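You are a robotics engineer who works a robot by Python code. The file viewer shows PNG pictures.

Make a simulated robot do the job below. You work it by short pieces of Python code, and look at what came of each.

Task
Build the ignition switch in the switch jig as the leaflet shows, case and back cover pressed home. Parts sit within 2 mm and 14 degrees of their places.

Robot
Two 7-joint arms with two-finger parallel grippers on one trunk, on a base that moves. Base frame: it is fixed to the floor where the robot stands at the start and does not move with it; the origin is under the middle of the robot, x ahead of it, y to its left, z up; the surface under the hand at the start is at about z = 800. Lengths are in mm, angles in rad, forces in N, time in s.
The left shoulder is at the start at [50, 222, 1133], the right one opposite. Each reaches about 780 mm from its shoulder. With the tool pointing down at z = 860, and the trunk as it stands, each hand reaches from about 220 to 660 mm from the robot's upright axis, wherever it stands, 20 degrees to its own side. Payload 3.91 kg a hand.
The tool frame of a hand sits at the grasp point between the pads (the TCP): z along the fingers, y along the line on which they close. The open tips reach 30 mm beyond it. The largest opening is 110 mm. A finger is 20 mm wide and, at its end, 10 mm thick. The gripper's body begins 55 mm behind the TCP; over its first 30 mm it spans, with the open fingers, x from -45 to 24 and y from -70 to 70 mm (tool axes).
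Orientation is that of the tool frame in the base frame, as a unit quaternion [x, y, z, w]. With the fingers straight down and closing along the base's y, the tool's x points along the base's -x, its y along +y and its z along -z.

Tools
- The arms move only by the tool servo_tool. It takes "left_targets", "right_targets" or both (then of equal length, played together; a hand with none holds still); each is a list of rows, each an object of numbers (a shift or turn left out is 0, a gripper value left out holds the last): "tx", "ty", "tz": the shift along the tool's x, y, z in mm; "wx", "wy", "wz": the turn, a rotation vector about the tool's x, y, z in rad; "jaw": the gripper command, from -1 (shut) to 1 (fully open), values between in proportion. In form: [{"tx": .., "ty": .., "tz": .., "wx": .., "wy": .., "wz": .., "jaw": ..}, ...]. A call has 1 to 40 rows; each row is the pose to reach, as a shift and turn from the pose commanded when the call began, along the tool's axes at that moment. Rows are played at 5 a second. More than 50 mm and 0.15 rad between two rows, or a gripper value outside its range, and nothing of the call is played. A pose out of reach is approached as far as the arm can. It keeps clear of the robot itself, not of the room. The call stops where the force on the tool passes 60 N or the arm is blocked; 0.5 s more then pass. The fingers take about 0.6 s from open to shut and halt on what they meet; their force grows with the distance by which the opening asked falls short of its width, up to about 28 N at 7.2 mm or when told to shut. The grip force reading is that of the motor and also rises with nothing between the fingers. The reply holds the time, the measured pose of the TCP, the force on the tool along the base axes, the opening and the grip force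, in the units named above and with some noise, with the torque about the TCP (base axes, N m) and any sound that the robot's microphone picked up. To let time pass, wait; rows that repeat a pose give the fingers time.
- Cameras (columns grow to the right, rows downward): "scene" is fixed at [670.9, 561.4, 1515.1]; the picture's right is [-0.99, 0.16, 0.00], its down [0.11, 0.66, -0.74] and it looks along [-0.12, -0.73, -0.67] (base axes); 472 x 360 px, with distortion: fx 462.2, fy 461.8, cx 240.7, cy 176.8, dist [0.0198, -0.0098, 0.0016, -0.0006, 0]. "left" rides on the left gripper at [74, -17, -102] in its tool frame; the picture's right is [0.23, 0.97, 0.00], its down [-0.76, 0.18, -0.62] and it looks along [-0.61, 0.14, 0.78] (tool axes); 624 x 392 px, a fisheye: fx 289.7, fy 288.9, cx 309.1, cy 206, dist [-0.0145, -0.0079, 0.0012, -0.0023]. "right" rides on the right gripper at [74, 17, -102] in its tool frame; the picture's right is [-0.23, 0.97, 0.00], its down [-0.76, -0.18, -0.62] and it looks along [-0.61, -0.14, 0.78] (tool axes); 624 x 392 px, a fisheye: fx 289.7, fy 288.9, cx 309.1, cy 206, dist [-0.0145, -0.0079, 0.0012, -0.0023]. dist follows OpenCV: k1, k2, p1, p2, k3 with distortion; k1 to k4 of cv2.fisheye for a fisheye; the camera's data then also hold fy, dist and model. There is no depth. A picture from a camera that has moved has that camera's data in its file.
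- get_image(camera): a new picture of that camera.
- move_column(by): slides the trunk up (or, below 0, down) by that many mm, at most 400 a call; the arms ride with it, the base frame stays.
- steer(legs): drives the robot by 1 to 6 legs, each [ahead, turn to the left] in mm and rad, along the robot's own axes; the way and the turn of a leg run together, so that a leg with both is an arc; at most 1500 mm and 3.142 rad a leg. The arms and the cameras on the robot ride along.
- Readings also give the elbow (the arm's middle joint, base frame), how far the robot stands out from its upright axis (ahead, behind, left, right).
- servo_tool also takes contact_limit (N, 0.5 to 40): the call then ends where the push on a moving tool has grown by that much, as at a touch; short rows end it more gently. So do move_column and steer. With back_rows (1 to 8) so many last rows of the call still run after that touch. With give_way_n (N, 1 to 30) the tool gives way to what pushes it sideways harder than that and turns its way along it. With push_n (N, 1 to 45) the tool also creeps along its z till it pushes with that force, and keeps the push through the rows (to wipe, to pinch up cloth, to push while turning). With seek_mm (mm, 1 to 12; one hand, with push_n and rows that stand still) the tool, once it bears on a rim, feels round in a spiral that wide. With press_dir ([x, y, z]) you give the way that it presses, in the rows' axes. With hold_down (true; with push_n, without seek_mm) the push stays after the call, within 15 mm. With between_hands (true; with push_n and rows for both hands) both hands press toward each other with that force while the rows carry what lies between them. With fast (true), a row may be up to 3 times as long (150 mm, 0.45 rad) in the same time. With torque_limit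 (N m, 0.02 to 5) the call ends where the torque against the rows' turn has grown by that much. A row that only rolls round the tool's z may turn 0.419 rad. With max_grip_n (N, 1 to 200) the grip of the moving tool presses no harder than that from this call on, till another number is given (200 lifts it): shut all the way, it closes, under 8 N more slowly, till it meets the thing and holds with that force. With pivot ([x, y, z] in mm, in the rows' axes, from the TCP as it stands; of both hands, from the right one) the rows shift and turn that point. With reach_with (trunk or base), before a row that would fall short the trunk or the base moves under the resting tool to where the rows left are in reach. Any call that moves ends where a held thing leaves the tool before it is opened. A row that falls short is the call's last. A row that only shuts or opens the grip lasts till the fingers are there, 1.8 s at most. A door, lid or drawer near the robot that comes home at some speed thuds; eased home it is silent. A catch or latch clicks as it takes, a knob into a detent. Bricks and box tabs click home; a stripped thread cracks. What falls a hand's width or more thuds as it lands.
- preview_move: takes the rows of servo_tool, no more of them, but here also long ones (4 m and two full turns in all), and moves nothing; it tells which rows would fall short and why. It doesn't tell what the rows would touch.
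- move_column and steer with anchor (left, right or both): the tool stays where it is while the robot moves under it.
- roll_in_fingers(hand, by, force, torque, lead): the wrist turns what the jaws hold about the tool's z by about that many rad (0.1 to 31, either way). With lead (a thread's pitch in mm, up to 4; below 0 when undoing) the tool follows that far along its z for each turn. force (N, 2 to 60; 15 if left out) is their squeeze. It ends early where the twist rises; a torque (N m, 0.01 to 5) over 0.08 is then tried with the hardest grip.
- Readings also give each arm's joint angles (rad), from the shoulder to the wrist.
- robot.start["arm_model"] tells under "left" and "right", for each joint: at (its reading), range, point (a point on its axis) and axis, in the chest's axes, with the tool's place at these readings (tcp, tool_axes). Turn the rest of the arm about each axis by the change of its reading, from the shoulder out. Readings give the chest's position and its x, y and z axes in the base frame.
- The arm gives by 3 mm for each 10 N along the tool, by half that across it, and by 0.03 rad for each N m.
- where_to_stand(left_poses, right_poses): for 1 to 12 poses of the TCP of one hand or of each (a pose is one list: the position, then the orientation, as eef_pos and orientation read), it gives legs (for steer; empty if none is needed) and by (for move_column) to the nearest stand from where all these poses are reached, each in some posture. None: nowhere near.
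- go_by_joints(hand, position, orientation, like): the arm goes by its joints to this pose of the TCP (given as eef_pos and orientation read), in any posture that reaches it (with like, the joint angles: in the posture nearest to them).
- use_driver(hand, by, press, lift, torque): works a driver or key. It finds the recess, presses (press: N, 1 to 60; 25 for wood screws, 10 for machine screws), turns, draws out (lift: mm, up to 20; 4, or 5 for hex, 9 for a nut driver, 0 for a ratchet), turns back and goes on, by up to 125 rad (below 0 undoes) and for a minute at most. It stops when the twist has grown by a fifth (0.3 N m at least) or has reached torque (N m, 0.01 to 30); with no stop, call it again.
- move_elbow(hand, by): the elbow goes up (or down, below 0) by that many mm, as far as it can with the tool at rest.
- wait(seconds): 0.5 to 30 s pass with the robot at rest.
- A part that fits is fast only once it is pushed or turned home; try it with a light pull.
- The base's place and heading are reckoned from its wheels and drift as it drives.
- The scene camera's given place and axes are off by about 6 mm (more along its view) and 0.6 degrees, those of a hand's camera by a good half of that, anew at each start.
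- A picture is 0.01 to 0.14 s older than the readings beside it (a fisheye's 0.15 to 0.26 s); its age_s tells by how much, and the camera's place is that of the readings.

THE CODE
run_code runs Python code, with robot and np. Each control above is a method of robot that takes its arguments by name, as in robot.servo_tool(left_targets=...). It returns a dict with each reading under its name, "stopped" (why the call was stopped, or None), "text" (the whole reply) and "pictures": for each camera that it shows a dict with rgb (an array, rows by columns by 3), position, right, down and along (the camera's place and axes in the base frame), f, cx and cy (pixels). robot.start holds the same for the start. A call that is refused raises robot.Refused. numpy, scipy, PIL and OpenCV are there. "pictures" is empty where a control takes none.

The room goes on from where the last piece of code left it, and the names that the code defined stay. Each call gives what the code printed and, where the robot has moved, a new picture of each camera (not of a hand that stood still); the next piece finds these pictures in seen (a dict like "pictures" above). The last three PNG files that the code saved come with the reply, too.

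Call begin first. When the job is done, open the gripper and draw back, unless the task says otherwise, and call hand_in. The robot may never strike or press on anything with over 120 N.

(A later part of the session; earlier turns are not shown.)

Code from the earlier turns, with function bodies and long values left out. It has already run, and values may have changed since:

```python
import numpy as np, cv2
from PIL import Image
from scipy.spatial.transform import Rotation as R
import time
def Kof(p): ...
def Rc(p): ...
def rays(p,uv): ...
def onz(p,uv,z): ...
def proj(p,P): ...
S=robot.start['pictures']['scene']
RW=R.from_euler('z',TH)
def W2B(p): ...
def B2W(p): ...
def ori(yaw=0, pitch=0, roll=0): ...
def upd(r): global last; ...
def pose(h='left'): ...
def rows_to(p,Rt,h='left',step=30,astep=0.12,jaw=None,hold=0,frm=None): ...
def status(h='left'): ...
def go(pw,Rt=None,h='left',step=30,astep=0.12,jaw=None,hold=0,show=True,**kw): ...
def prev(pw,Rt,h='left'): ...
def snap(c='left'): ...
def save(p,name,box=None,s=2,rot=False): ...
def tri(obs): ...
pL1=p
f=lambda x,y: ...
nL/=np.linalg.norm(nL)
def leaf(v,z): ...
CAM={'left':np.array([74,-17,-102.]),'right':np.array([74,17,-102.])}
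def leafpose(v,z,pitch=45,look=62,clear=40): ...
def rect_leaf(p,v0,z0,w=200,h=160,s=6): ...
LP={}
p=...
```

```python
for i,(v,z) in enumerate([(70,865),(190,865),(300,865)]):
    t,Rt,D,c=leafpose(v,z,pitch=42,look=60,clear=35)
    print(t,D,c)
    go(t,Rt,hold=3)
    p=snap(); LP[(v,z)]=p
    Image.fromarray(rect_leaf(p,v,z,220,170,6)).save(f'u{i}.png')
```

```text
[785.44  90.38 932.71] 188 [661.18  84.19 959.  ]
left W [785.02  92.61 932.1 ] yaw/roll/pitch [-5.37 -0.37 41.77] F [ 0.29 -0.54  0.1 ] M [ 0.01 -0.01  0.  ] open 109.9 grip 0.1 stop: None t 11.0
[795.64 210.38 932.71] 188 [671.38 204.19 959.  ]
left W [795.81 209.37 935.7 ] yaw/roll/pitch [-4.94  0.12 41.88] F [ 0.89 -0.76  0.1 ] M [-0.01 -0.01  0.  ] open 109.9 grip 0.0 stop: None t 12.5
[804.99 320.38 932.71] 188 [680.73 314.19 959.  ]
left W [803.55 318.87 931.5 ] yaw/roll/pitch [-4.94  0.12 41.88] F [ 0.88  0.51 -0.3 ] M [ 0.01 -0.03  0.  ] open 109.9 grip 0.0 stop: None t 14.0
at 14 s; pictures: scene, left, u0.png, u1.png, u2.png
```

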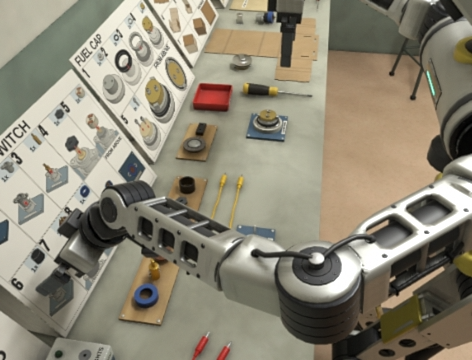

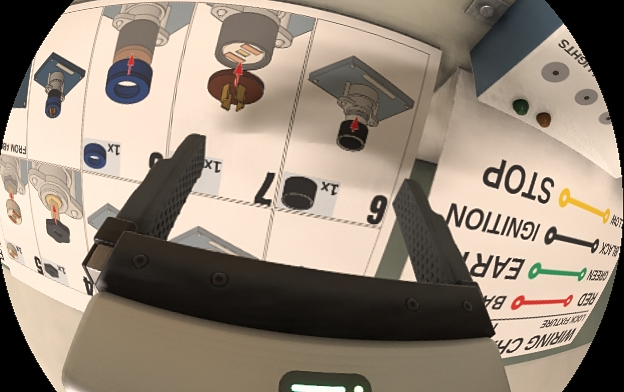

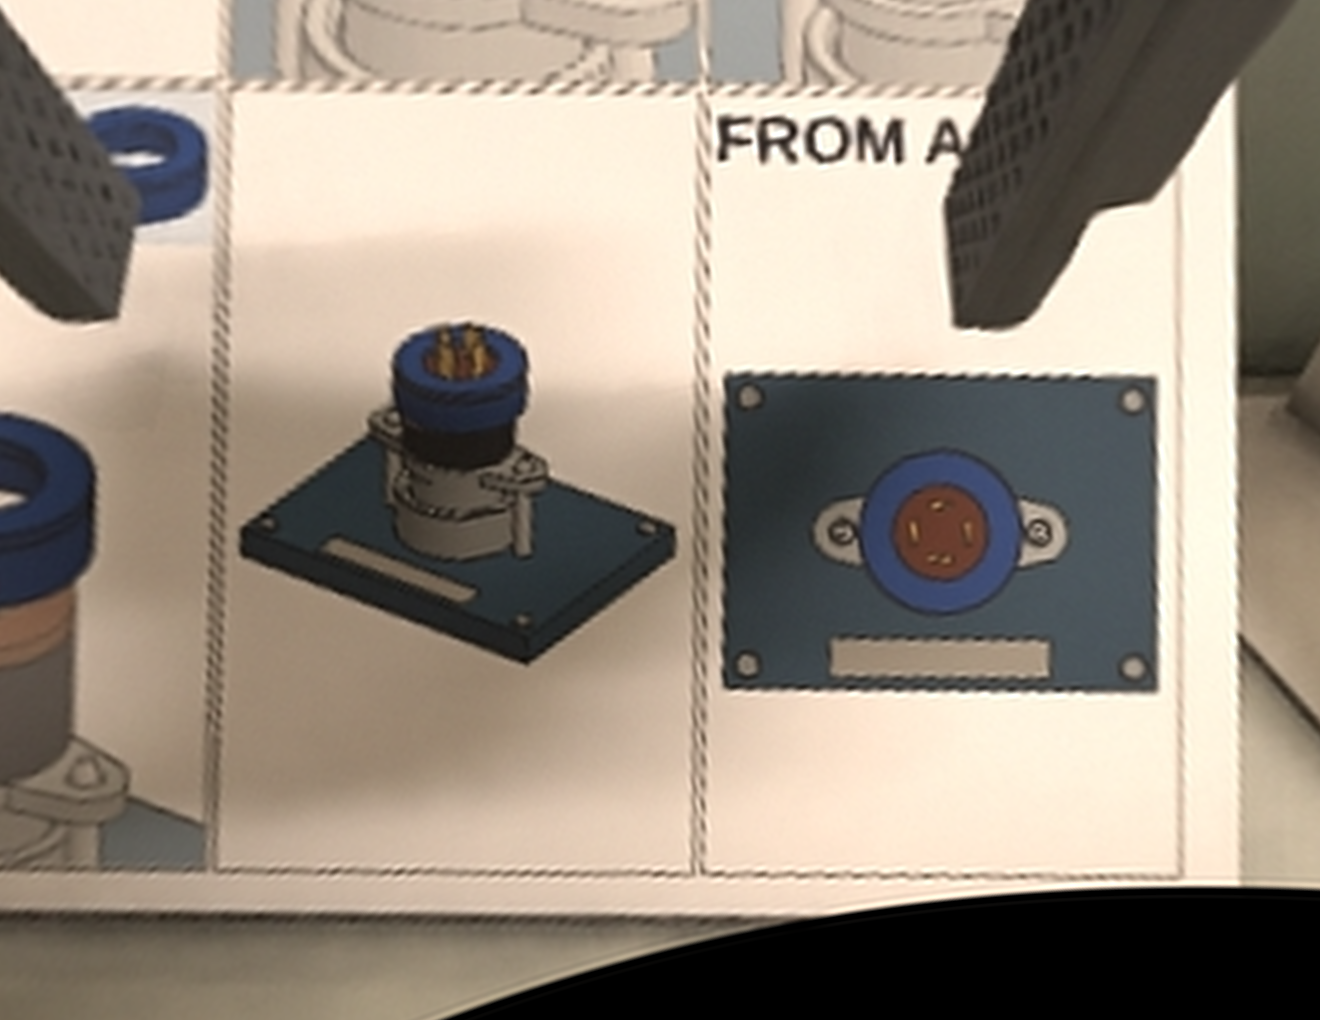

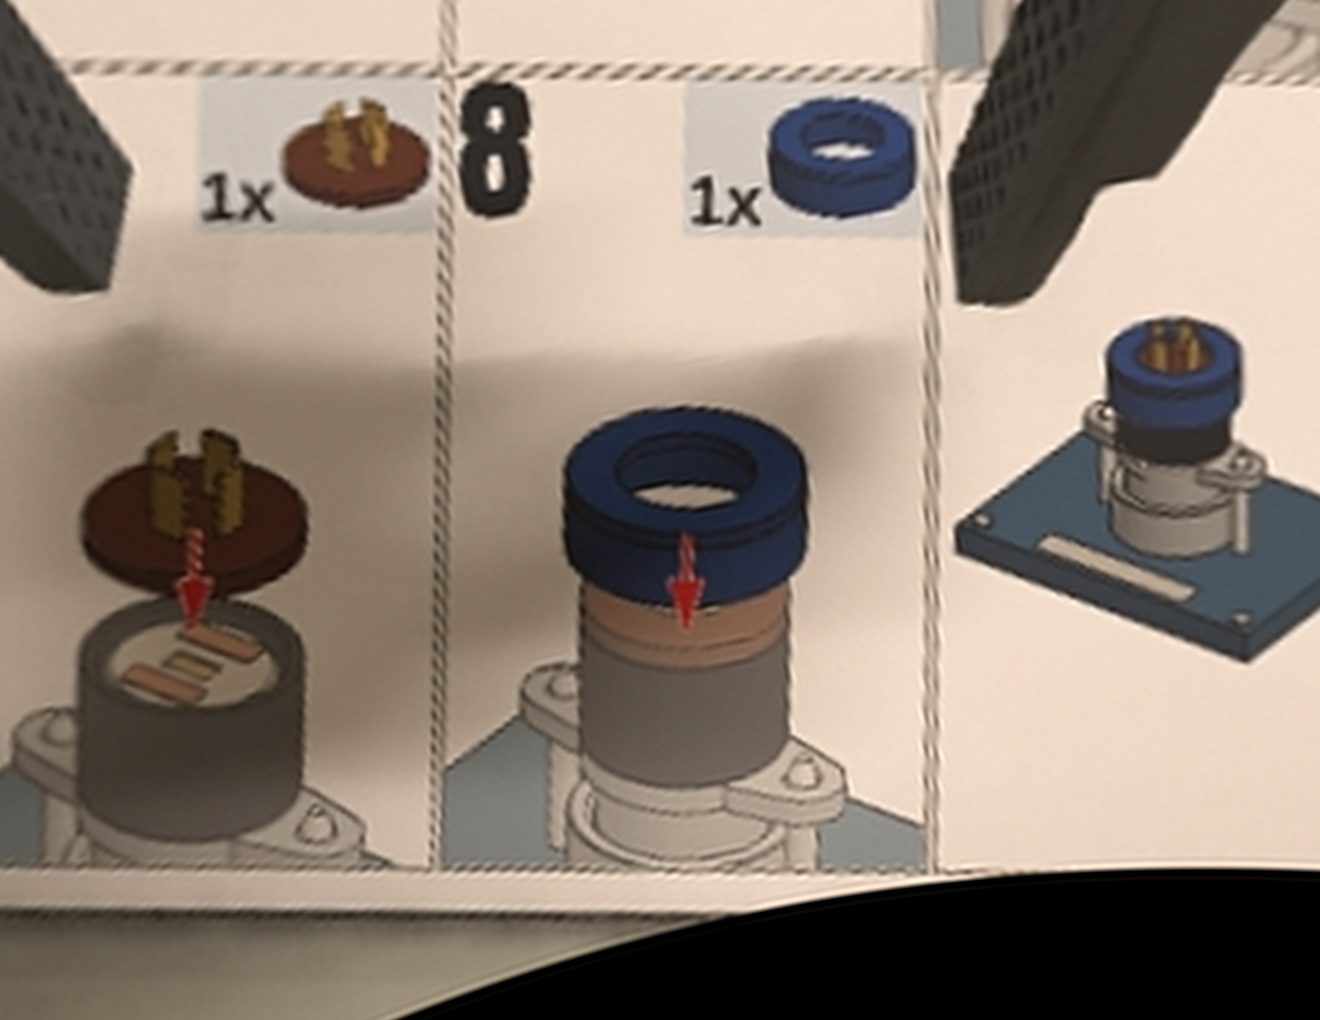

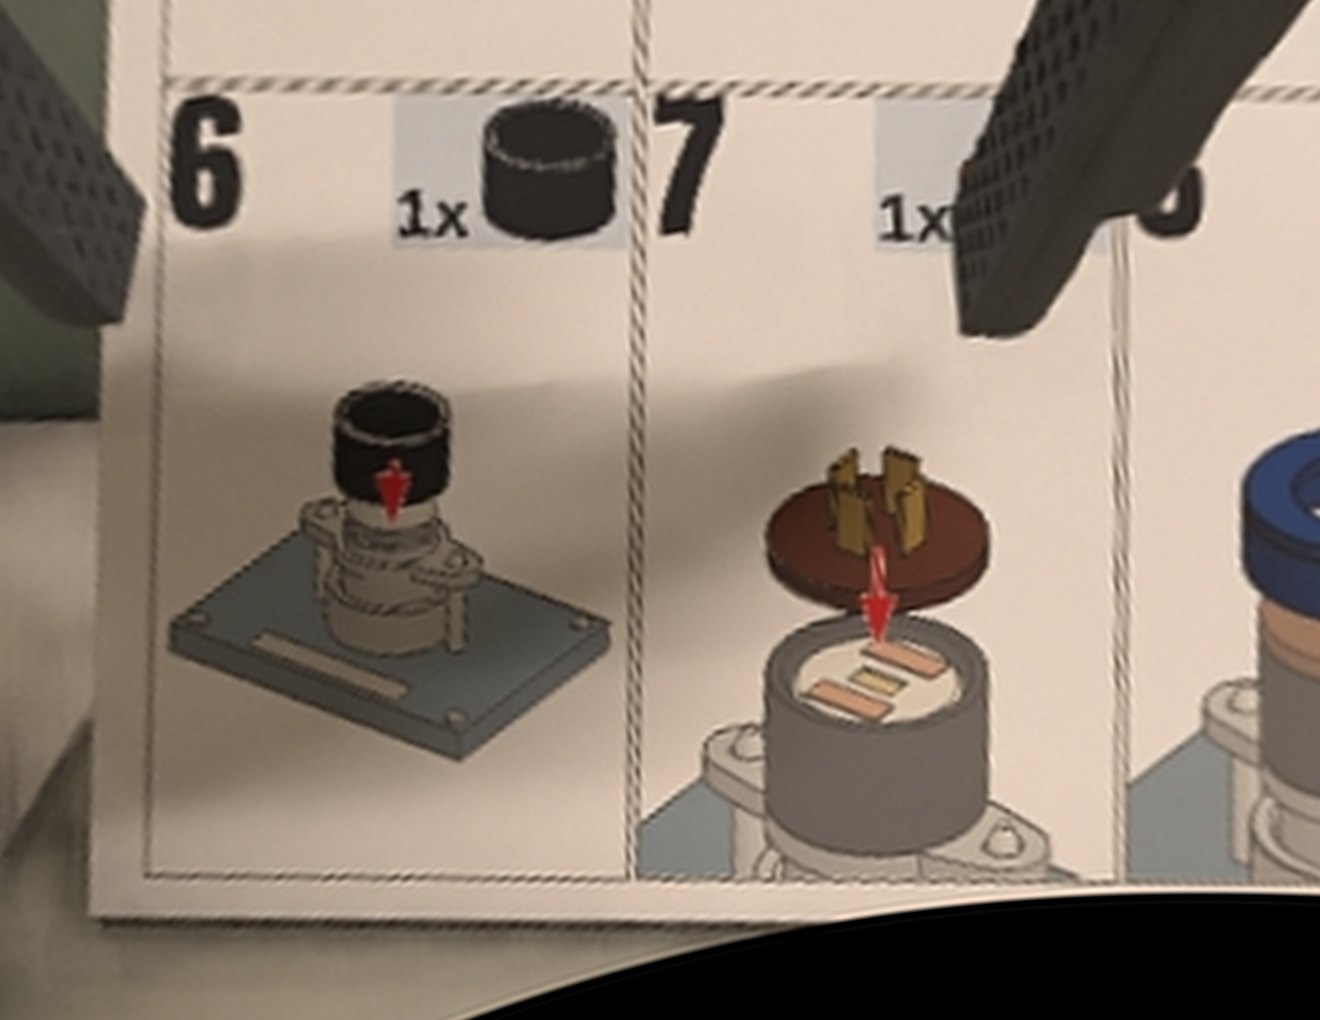

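```python
def rect_top(p,u0,v0,z,w=200,h=120,s=6):
    # picture: right = -v, up = +u
    a,b=np.meshgrid(np.arange(-w/2,w/2,1/s),np.arange(h/2,-h/2,-1/s))
    P=np.stack([u0+b,v0-a,np.full(a.shape,float(z))],-1)
    uv=proj(p,W2B(P.reshape(-1,3))).reshape(a.shape+(2,)).astype(np.float32)
    return cv2.remap(p['rgb'],uv[...,0],uv[...,1],cv2.INTER_LANCZOS4)
go([730,290,950],ori(0,15))
for i,v in enumerate([275,175,70]):
    go([700,v+10,905],ori(0,-10),hold=3)
    p=snap(); LP[('board',v)]=p
    Image.fromarray(rect_top(p,693,v,812,180,120,8)).save(f'u{i}.png')
```

```text
left W [730.05 291.47 950.5 ] yaw/roll/pitch [ 0.16 -0.12 15.03] F [ 1.43 -1.1   0.6 ] M [-0.03  0.01 -0.03] open 109.9 grip 0.0 stop: None t 15.4
left W [699.44 281.79 903.6 ] yaw/roll/pitch [ -0.18  -0.27 -10.07] F [-0.41  0.6   0.4 ] M [0.01 0.04 0.02] open 109.9 grip 0.1 stop: None t 16.8
left W [701.93 187.34 904.8 ] yaw/roll/pitch [-0.12  0.34 -9.94] F [ 0.13 -0.7  -0.4 ] M [0.03 0.01 0.02] open 109.9 grip 0.1 stop: None t 18.3
left W [698.48  80.13 905.  ] yaw/roll/pitch [ 0.51 -0.19 -9.96] F [-0.19  0.88  0.  ] M [-0.    0.01  0.01] open 109.9 grip 0.1 stop: None t 19.8
at 20 s; pictures: scene, left, u0.png, u1.png, u2.png
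```

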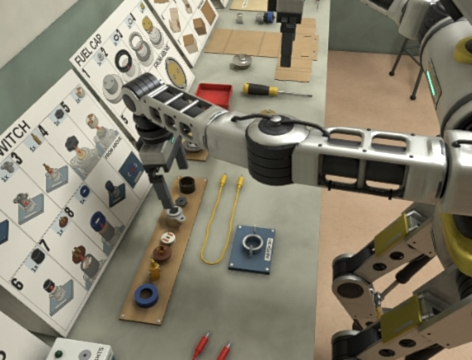

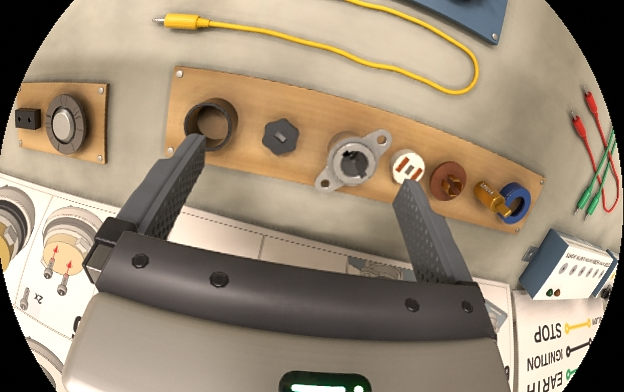

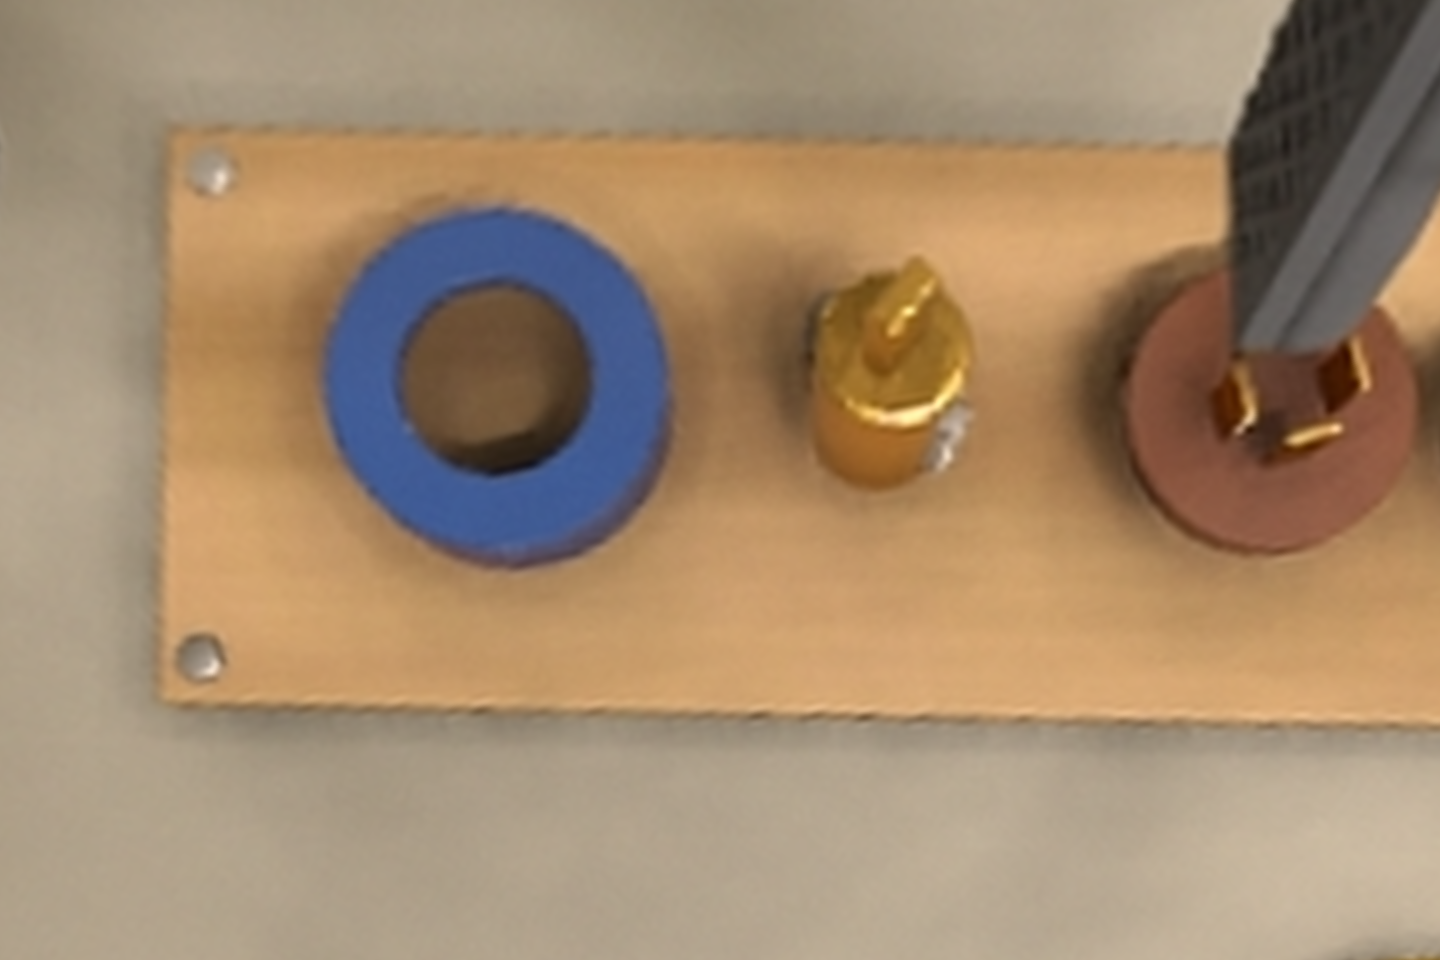

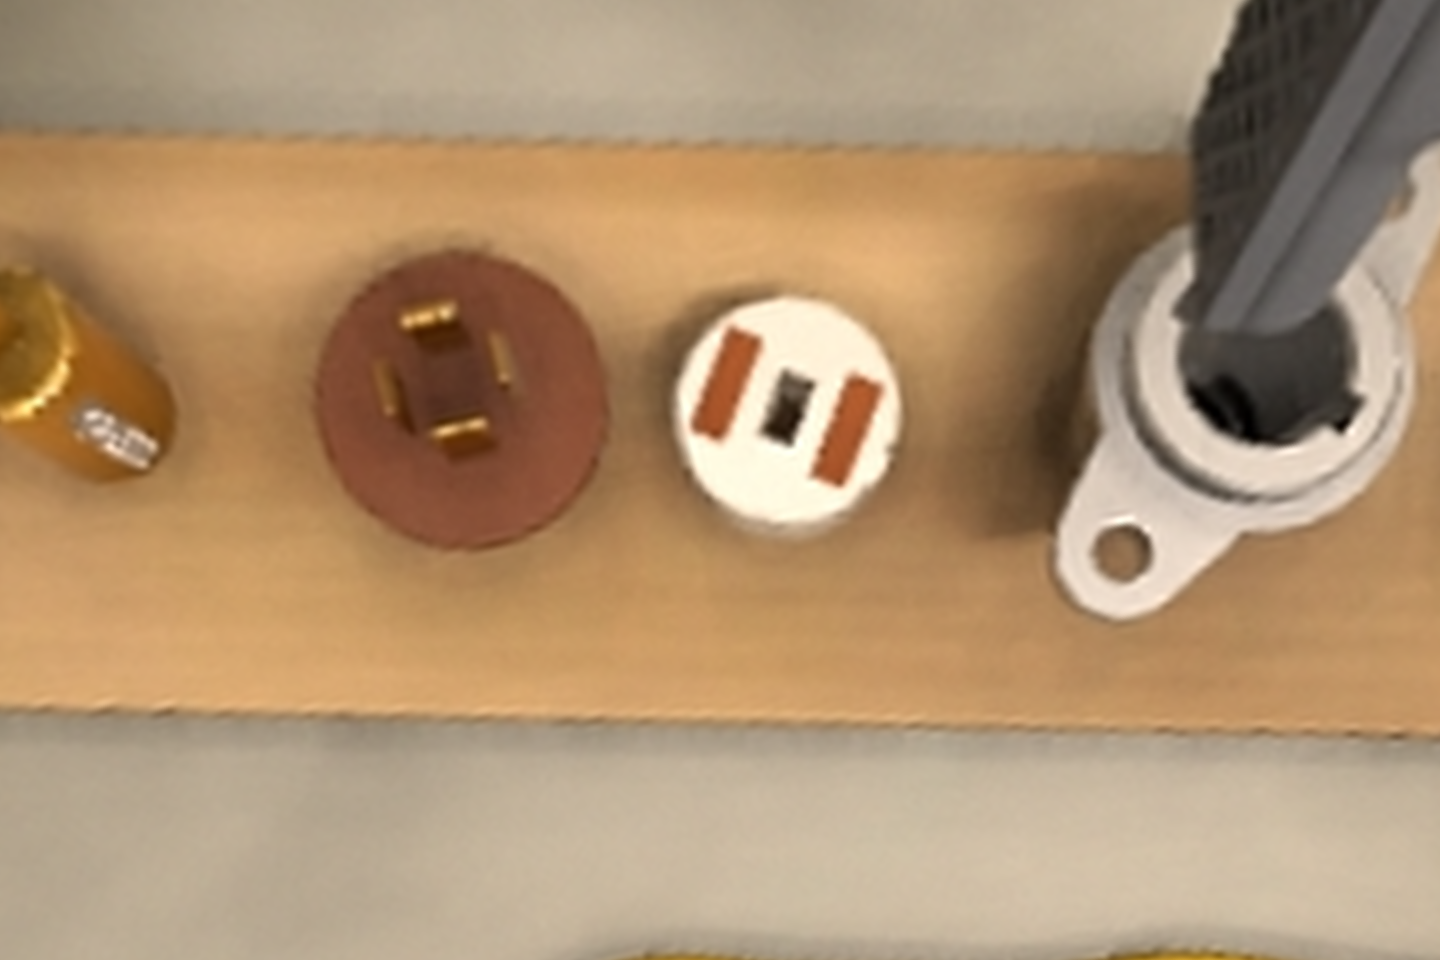

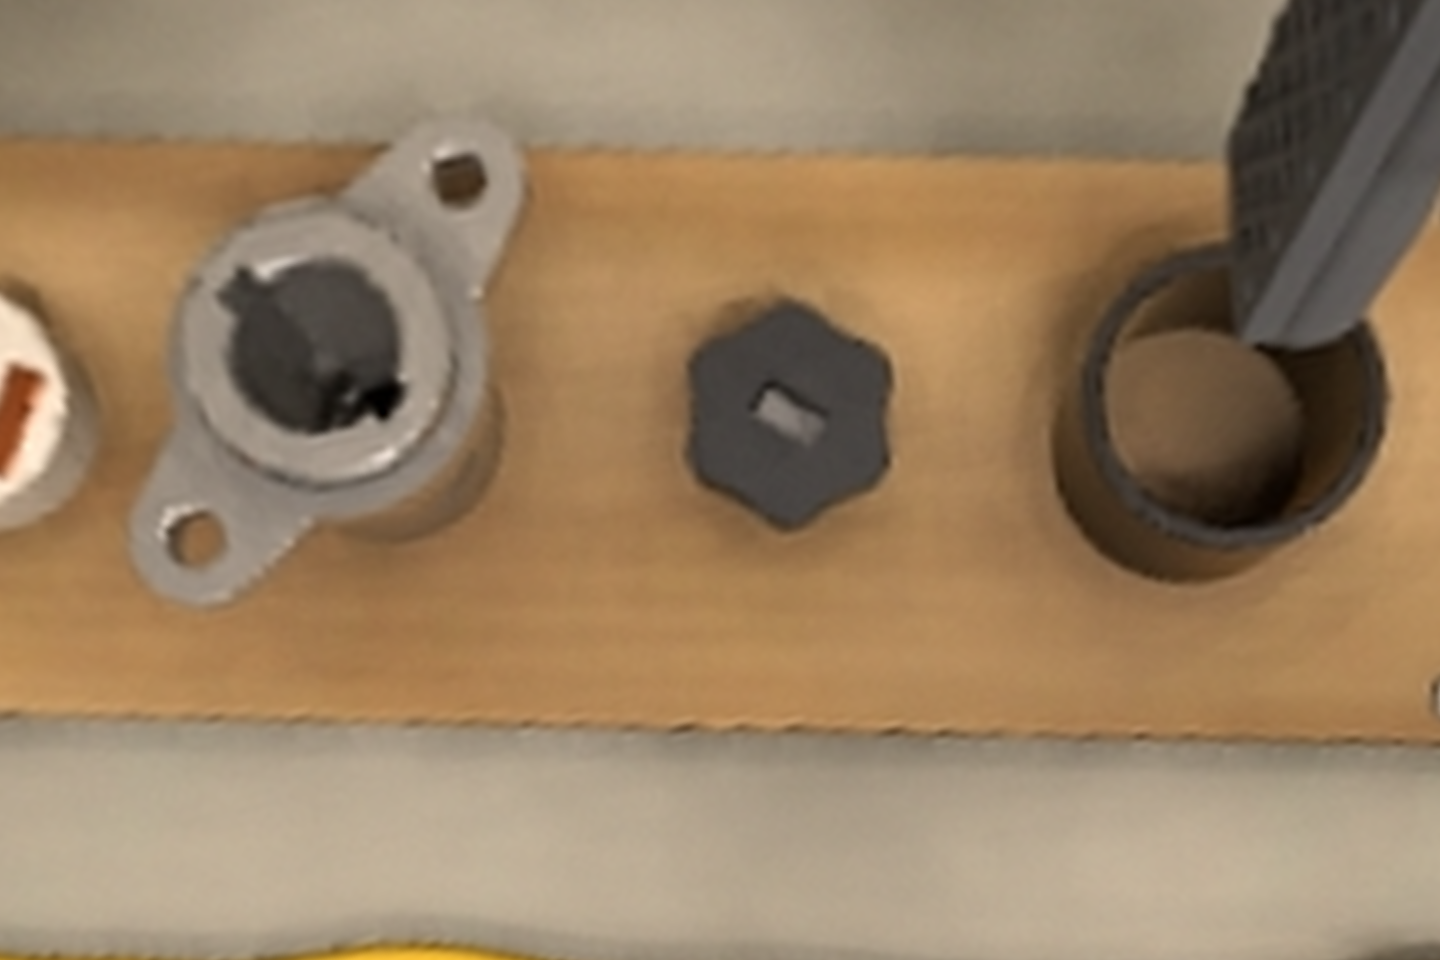

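```python
t0=time.time()
for i in range(6):
    r=robot.get_image(camera='left'); p=r['pictures']['left']
    print(p['position'],np.round(p['right'],4).tolist(),np.round(p['along'],4).tolist(),[k for k in r.keys()] if i==0 else '')
print(time.time()-t0)
for i in range(5):
    r=upd(robot.wait(seconds=0.5)); print(r['left_eef_pos'],r['left_orientation'],r['left_joint angles'],r['chest position'],r['robot x, y, heading'],r['left_wrist_force'])
print(r['text'])
```

```text
[ 630.7 -147.1 1018.1] [0.0933, 0.995, 0.0373] [0.482, -0.0123, -0.8761] ['stopped', 'text', 'taken', 'pictures']
[ 630.7 -147.1 1018.1] [0.0933, 0.995, 0.0373] [0.482, -0.0123, -0.8761] 
[ 630.7 -147.1 1018.1] [0.0933, 0.995, 0.0373] [0.482, -0.0123, -0.8761] 
[ 630.7 -147.1 1018.1] [0.0933, 0.995, 0.0373] [0.482, -0.0123, -0.8761] 
[ 630.7 -147.1 1018.1] [0.0933, 0.995, 0.0373] [0.482, -0.0123, -0.8761] 
[ 630.7 -147.1 1018.1] [0.0933, 0.995, 0.0373] [0.482, -0.0123, -0.8761] 
5.079646110534668
[687.6, -147.0, 905.0] [0.157, 0.984, 0.012, -0.086] [1.496, -0.061, -1.587, 0.546, -1.496, 1.641, -2.522] [149.1, -1.1, 1135.7] [150.5, 1.2, -0.328] [-0.1, 0.9, -0.1]
[687.6, -146.9, 905.0] [0.157, 0.984, 0.012, -0.086] [1.496, -0.061, -1.587, 0.546, -1.496, 1.641, -2.522] [149.1, -1.1, 1135.7] [150.5, 1.2, -0.328] [1.1, -0.6, -0.2]
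[687.6, -146.9, 905.0] [0.157, 0.984, 0.012, -0.086] [1.496, -0.061, -1.587, 0.546, -1.496, 1.641, -2.522] [149.1, -1.1, 1135.7] [150.5, 1.2, -0.328] [1.0, 0.2, 0.0]
[687.6, -147.0, 905.0] [0.157, 0.984, 0.012, -0.086] [1.496, -0.061, -1.587, 0.546, -1.496, 1.641, -2.522] [149.1, -1.1, 1135.7] [150.5, 1.2, -0.328] [-0.6, -0.8, -0.1]
[687.6, -147.0, 905.0] [0.157, 0.984, 0.012, -0.086] [1.496, -0.061, -1.587, 0.546, -1.496, 1.641, -2.522] [149.1, -1.1, 1135.7] [150.5, 1.2, -0.328] [-0.3, 0.2, -0.1]
time: 22.4
left_eef_pos: [687.6, -147.0, 905.0]
left_orientation: [0.157, 0.984, 0.012, -0.086]
left_wrist_force: [-0.3, 0.2, -0.1]
left_mean force: [-0.04, 0.21, 0.36]
left_moment: [0.0, 0.0, 0.05]
left_opening: 109.9
left_gripper_force: 0.0
left_joint angles: [1.496, -0.061, -1.587, 0.546, -1.496, 1.641, -2.522]
left_elbow: [533.9, 66.6, 1112.4]
right_eef_pos: [425.1, -293.4, 1108.9]
right_orientation: [0.164, 0.986, 0.0, 0.0]
right_wrist_force: [0.7, 0.6, 0.1]
right_mean force: [0.32, -0.18, -0.06]
right_moment: [0.0, -0.05, -0.01]
right_opening: 110.4
right_gripper_force: 0.1
right_joint angles: [1.698, 0.831, -1.134, 2.005, -1.246, 2.004, -1.874]
right_elbow: [253.6, -493.3, 1173.3]
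trunk travel left (down, up): [-375.0, 107.0]
robot x, y, heading: [150.5, 1.2, -0.328]
stands out: [645.0, 293.0, 293.0, 498.0]
chest position: [149.1, -1.1, 1135.7]
chest axes: [[0.9462, -0.3237, 0.0], [0.3237, 0.9462, 0.0], [0.0, 0.0, 1.0]]
at 22 s; pictures: scene
```

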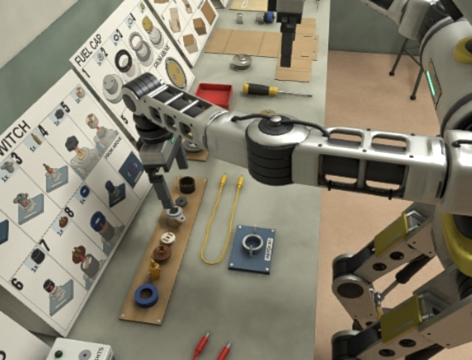

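```python
CMD={h:pose(h) for h in ('left','right')}
def go(pw,Rt=None,h='left',step=30,astep=0.12,jaw=None,hold=0,show=True,**kw):
    if Rt is None: Rt=CMD[h][1]
    rows=rows_to(W2B(pw),Rt,h,step,astep,jaw,hold,frm=CMD[h])
    r=upd(robot.servo_tool(**{h+'_targets':rows},**kw))
    if r['stopped'] is None and not any(k in kw for k in('push_n','give_way_n')) and np.linalg.norm(pose(h)[0]-W2B(pw))<6:
        CMD[h]=(W2B(pw),Rt)
    else:
        CMD[h]=pose(h); print('CMD reset;',r['stopped'])
    if show: status(h)
    return r
def snapx(c='left'):
    p=snap(c); p['tcp']=pose(c)[0]; p['R']=pose(c)[1]; return p
def viewpose(tgt,yaw,pitch,D,off=24,roll=0,h='left'):
    # camera D from tgt, tgt seen 'off' deg from tool z towards -x, between the fingers
    Rt=ori(yaw,pitch,roll); Rw=RW.inv()*Rt
    d=np.array([-np.sin(np.radians(off)),-CAM[h][1]/D,np.cos(np.radians(off))]); d/=np.linalg.norm(d)
    c=np.array(tgt,float)-D*Rw.apply(d)
    t=c-Rw.apply(CAM[h])
    low=(t+Rw.apply([[x,y,30] for x in(-10,10) for y in (-65,65)]))[:,2].min()
    return t,Rt,low
V=[]
go([600,170,930],ori(0,-10))
for yaw,pitch,D in [(0,-20,200),(45,-10,200),(90,-20,200)]:
    t,Rt,low=viewpose([535,172,815],yaw,pitch,D); print(t,low)
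    go(t,Rt,hold=3)
    p=snapx(); V.append(p)
    Image.fromarray(rect_top(p,535,172,812,150,110,8)).save(f'u{len(V)}.png')
```

```text
left W [600.67 168.73 929.9 ] yaw/roll/pitch [-0.2  -0.09 -9.64] F [0.32 0.   0.7 ] M [0.02 0.02 0.02] open 109.9 grip 0.1 stop: None t 23.8
[555.75 172.06 892.64] 861.0268341858438
left W [556.45 172.51 893.3 ] yaw/roll/pitch [ -0.22   0.05 -20.1 ] F [-1.11  0.47  0.9 ] M [ 0.   -0.01 -0.02] open 109.9 grip 0.1 stop: None t 24.8
[539.87 176.96 895.06] 863.7808122965798
left W [541.72 177.68 894.5 ] yaw/roll/pitch [ 44.62  -0.15 -10.04] F [ 0.86 -0.98 -1.  ] M [0.01 0.01 0.  ] open 109.9 grip 0.1 stop: None t 26.9
[534.94 192.75 892.64] 861.0268341858438
left W [536.42 193.41 890.7 ] yaw/roll/pitch [ 89.78  -0.01 -19.98] F [ 0.25 -0.44  0.1 ] M [-0.02  0.02 -0.01] open 109.9 grip 0.1 stop: None t 29.0
at 29 s; pictures: scene, left, u1.png, u2.png, u3.png
```

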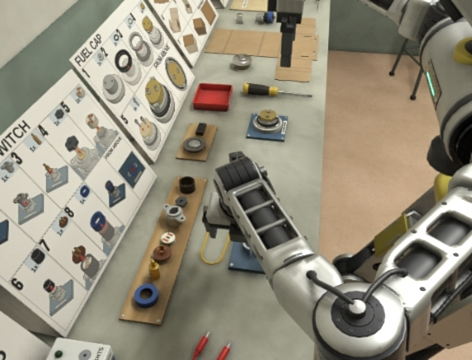

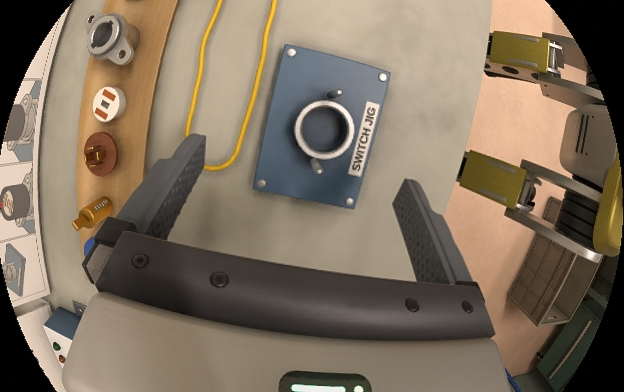

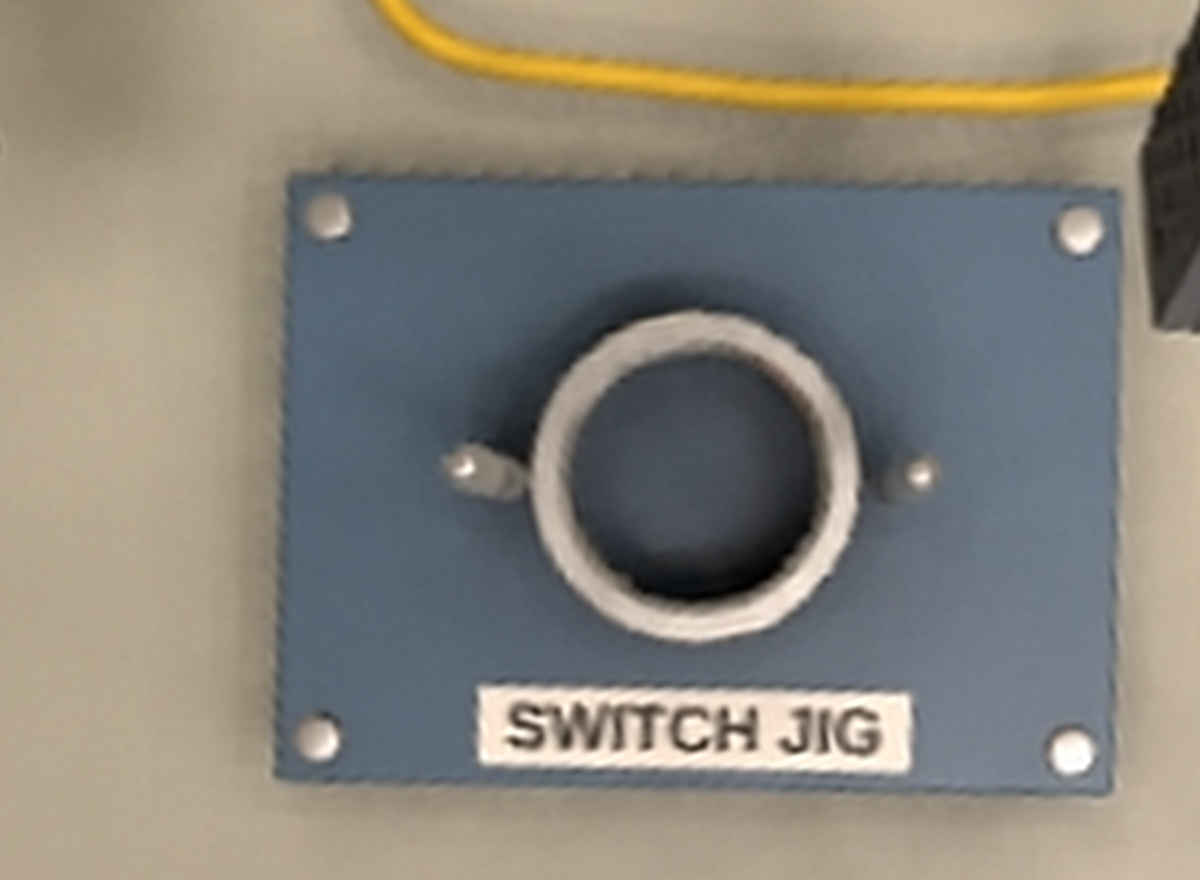

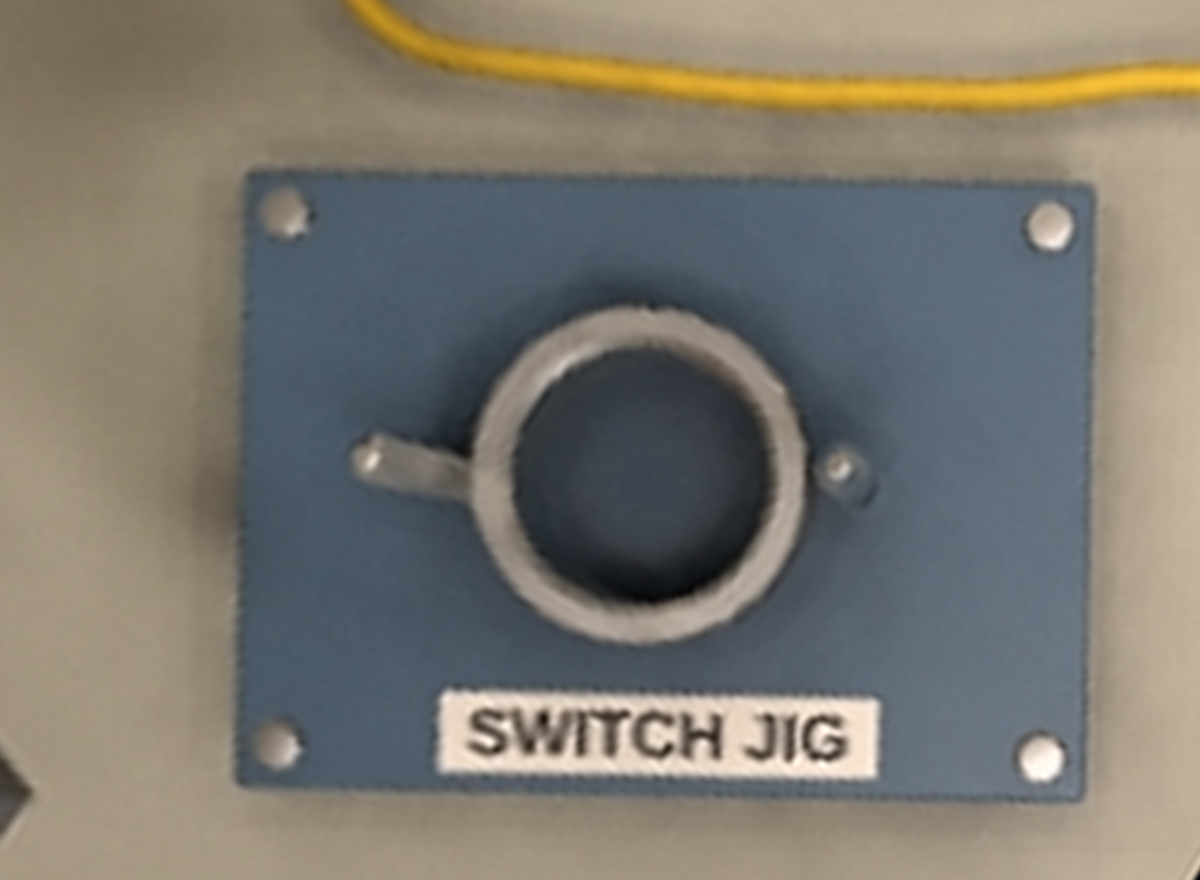

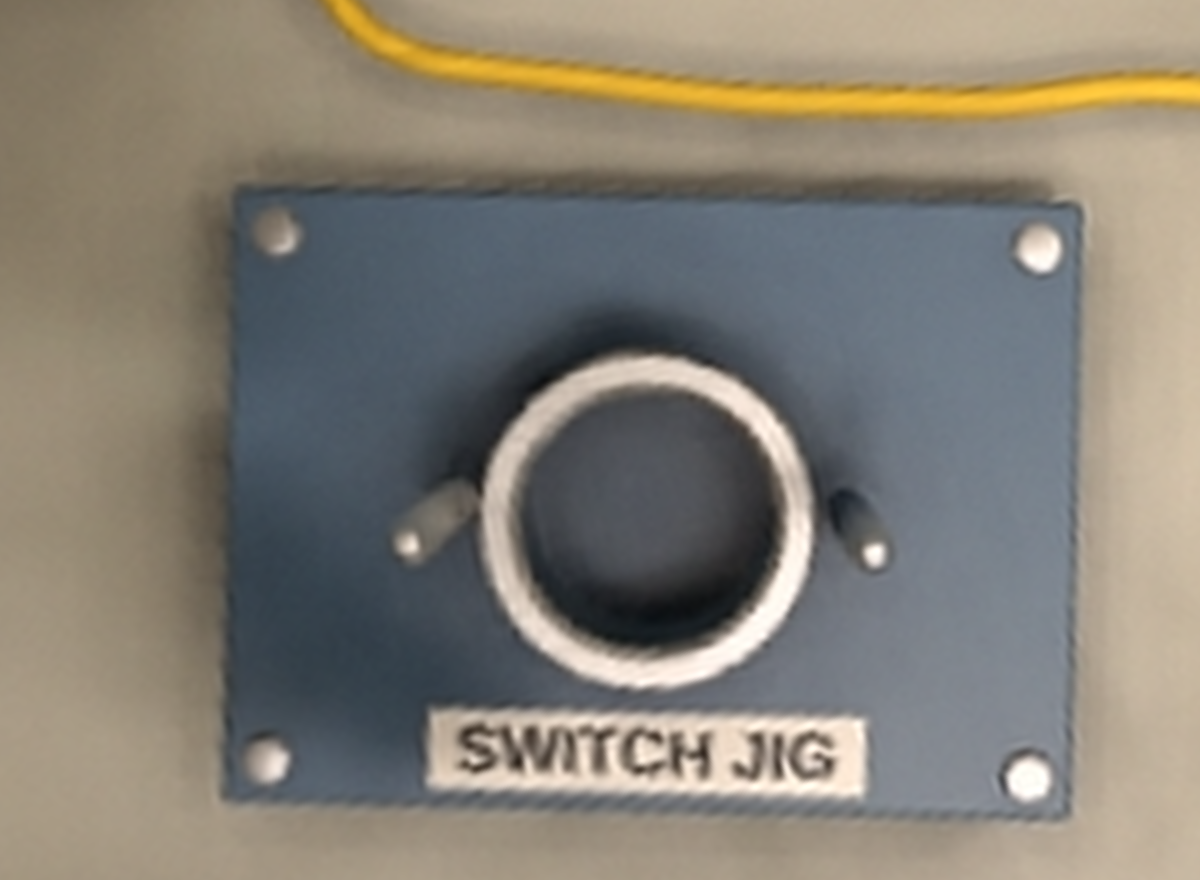

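```python
for yaw,pitch,D,off,roll in [(90,0,200,24,0),(90,10,210,20,0),(90,0,195,36,0),(90,-15,270,30,0),(135,-15,200,24,0),(150,0,205,24,0),(120,0,230,15,0),(90,-10,215,25,15),(90,-10,215,25,-15),(60,5,210,30,0),(20,0,200,24,0),(0,10,220,30,0),(0,-15,270,15,0)]:
    t,Rt,low=viewpose([535,165,815],yaw,pitch,D,off,roll)
    if low<858: t[2]+=858-low
    go(t,Rt,hold=4)
    p=snapx(); V.append(p)
tiles=[rect_top(p,533,166,810,130,100,3) for p in V]
Image.fromarray(np.vstack([np.hstack(tiles[i:i+4]) for i in range(0,16,4)])).save('u1.png')
```

```text
left W [536.7  157.83 894.7 ] yaw/roll/pitch [89.75 -0.48  0.08] F [0.13 0.25 0.2 ] M [-0.   -0.05 -0.02] open 109.9 grip 0.0 stop: None t 30.6
left W [536.18 150.91 908.5 ] yaw/roll/pitch [89.82 -0.08  9.96] F [-0.25 -0.82  0.8 ] M [-0.03  0.04  0.01] open 109.9 grip 0.1 stop: None t 31.8
left W [535.95 124.66 888.  ] yaw/roll/pitch [89.66 -0.09 -0.07] F [-0.1  0.6  0.3] M [-0.02  0.03  0.02] open 109.9 grip 0.0 stop: None t 33.1
left W [535.9  141.74 957.2 ] yaw/roll/pitch [ 89.82  -0.01 -14.99] F [-0.79  0.47  0.2 ] M [ 0.01  0.01 -0.01] open 109.9 grip 0.1 stop: None t 34.6
left W [527.91 174.82 893.6 ] yaw/roll/pitch [134.82   0.05 -14.92] F [0.  0.  0.2] M [ 0.   -0.01 -0.01] open 109.9 grip 0.1 stop: None t 36.9
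left W [543.87 159.72 899.4 ] yaw/roll/pitch [149.7   -0.2   -0.16] F [ 0.47 -0.16 -0.4 ] M [-0.01  0.01 -0.01] open 109.9 grip 0.0 stop: None t 38.6
left W [529.67 178.05 934.6 ] yaw/roll/pitch [119.82  -0.31  -0.19] F [-0.19  0.57  0.1 ] M [0.01 0.03 0.  ] open 109.9 grip 0.0 stop: None t 40.5
left W [560.14 164.99 905.9 ] yaw/roll/pitch [ 89.49  15.   -10.17] F [-0.89  0.44 -1.1 ] M [ 0.01  0.   -0.05] open 109.9 grip 0.1 stop: None t 42.4
left W [511.67 163.54 905.3 ] yaw/roll/pitch [ 89.75 -15.14 -10.  ] F [ 0.63 -0.63 -1.2 ] M [0.01 0.01 0.  ] open 109.9 grip 0.1 stop: None t 44.3
left W [516.98 133.99 890.9 ] yaw/roll/pitch [59.77 -0.06  5.37] F [-1.11 -0.16 -0.2 ] M [-0.01  0.03 -0.02] open 109.9 grip 0.1 stop: None t 46.4
left W [530.07 162.78 894.4 ] yaw/roll/pitch [19.77  0.   -0.  ] F [0.09 0.03 0.3 ] M [ 0.03  0.01 -0.04] open 109.9 grip 0.0 stop: None t 48.5
left W [485.54 164.97 894.6 ] yaw/roll/pitch [-0.25 -0.25 10.4 ] F [-0.67  0.41  0.5 ] M [0.04 0.   0.01] open 109.9 grip 0.0 stop: None t 50.2
left W [581.55 165.03 966.8 ] yaw/roll/pitch [ -0.52  -0.12 -14.55] F [ 0.19 -0.57  0.2 ] M [ 0.   -0.01  0.03] open 109.9 grip 0.0 stop: None t 51.9
at 52 s; pictures: scene, left, u1.png
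```

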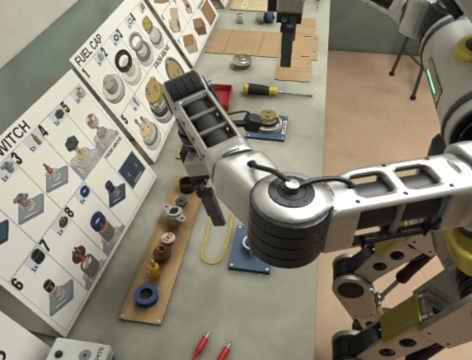

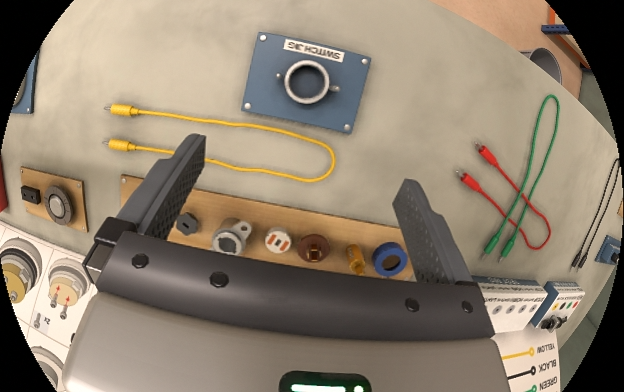

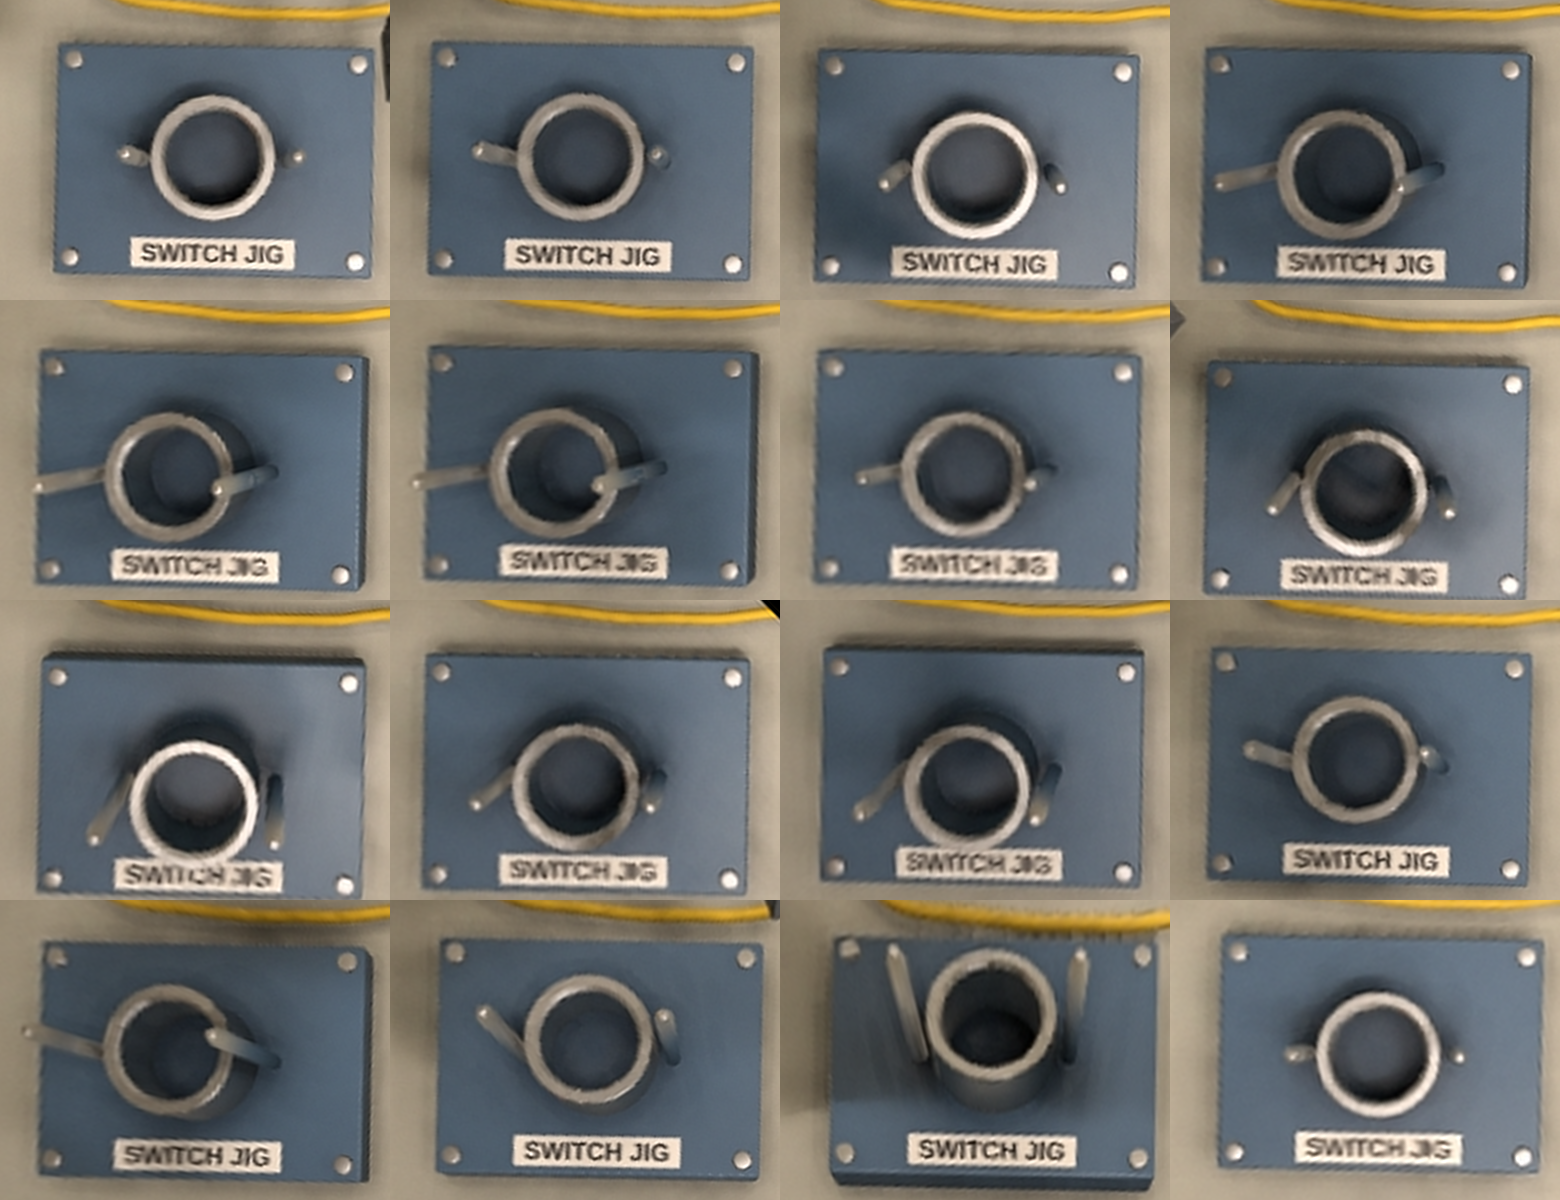

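```python
from scipy.optimize import least_squares
SC=[[(73,59),(358,64),(69,257),(355,262)],[(446,57),(736,62),(443,258),(733,264)],[(834,66),(1123,72),(830,266),(1119,272)],[(1218,64),(1510,69),(1216,267),(1507,272)],
[(53,367),(344,372),(49,569),(341,574)],[(441,362),(733,368),(437,565),(729,571)],[(831,366),(1123,371),(828,568),(1119,574)],[(1222,377),(1513,384),(1220,579),(1509,584)],
[(57,677),(349,683),(52,879),(345,885)],[(441,672),(733,678),(437,874),(730,880)],[(838,666),(1126,672),(835,867),(1123,873)],[(1225,661),(1515,668),(1223,863),(1513,868)],
[(55,957),(347,961),(51,1158),(343,1164)],[(455,952),(746,957),(451,1155),(742,1160)],[(849,947),(1142,954),(844,1152),(1138,1157)],[(1238,951),(1527,957),(1234,1153),(1522,1157)]]
obs=[]
for i,(p,s) in enumerate(zip(V,SC)):
    s=np.array(s,float)-[390*(i%4),300*(i//4)]
    P=np.c_[533+(150-s[:,1])/3,166-(s[:,0]-195)/3,np.full(4,810.)]
    obs.append(proj(p,W2B(P)))
def corr(p,x):
    q=dict(p); M=Rc(p)
    q['position']=np.array(p['position'])+M.T@x[:3]
    M2=R.from_rotvec(x[3:6]).as_matrix()@M
    q['right'],q['down'],q['along']=M2
    if len(x)>6:
        q['f']=p['f']*(1+x[6]); q['fy']=p['fy']*(1+x[6])
    if len(x)>7:
        q['cx']=p['cx']+x[7]; q['cy']=p['cy']+x[8]
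    return q
def res(x,n):
    P=W2B(x[n:].reshape(4,3))
    return np.concatenate([(proj(corr(p,x[:n]),P)-o).ravel() for p,o in zip(V,obs)])
P0=np.array([[562,213,810],[561,116,810],[495,214,810],[494,117,810.]])
for n in (6,7):
    s=least_squares(res,np.r_[np.zeros(n),P0.ravel()],args=(n,),x_scale='jac')
    print(s.x[:3],np.degrees(s.x[3:6]),s.x[6:n],'\n',s.x[n:].reshape(4,3),np.sqrt(np.mean(s.fun**2)))
    print(s.fun.reshape(16,4,2).mean(1).T)
    if n==6: X0=s.x[:6].copy(); SCR=s.x[6:].reshape(4,3)
```

```text
[ 2.44 -1.35 -4.23] [-0.4  -0.06  0.66] [] 
 [[560.09 209.39 810.84]
 [559.27 111.88 811.28]
 [492.49 209.83 810.67]
 [491.72 112.36 811.12]] 0.7701645495073277
[[ 0.17 -0.93 -0.39  0.44 -0.89  0.4  -0.54  0.29  0.01  0.71 -0.65  0.6   0.35  0.41  0.09 -0.13]
 [ 0.78 -1.02 -0.43 -0.95  1.16 -0.12 -0.57 -1.73  0.72  0.4   1.34  1.35  0.22 -0.   -0.61 -0.58]]
[ 2.43 -1.92 -1.9 ] [-0.25 -0.06  0.65] [-0.01] 
 [[560.09 209.37 810.94]
 [559.22 111.94 811.32]
 [492.5  209.82 810.79]
 [491.76 112.42 811.16]] 0.7680445566287536
[[ 0.18 -0.93 -0.39  0.46 -0.88  0.41 -0.53  0.27 -0.01  0.68 -0.64  0.59  0.34  0.41  0.1  -0.12]
 [ 0.77 -1.03 -0.43 -0.96  1.15 -0.12 -0.62 -1.72  0.73  0.44  1.33  1.34  0.21 -0.02 -0.59 -0.49]]
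at 52 s; pictures: none, as the robot has not moved
```

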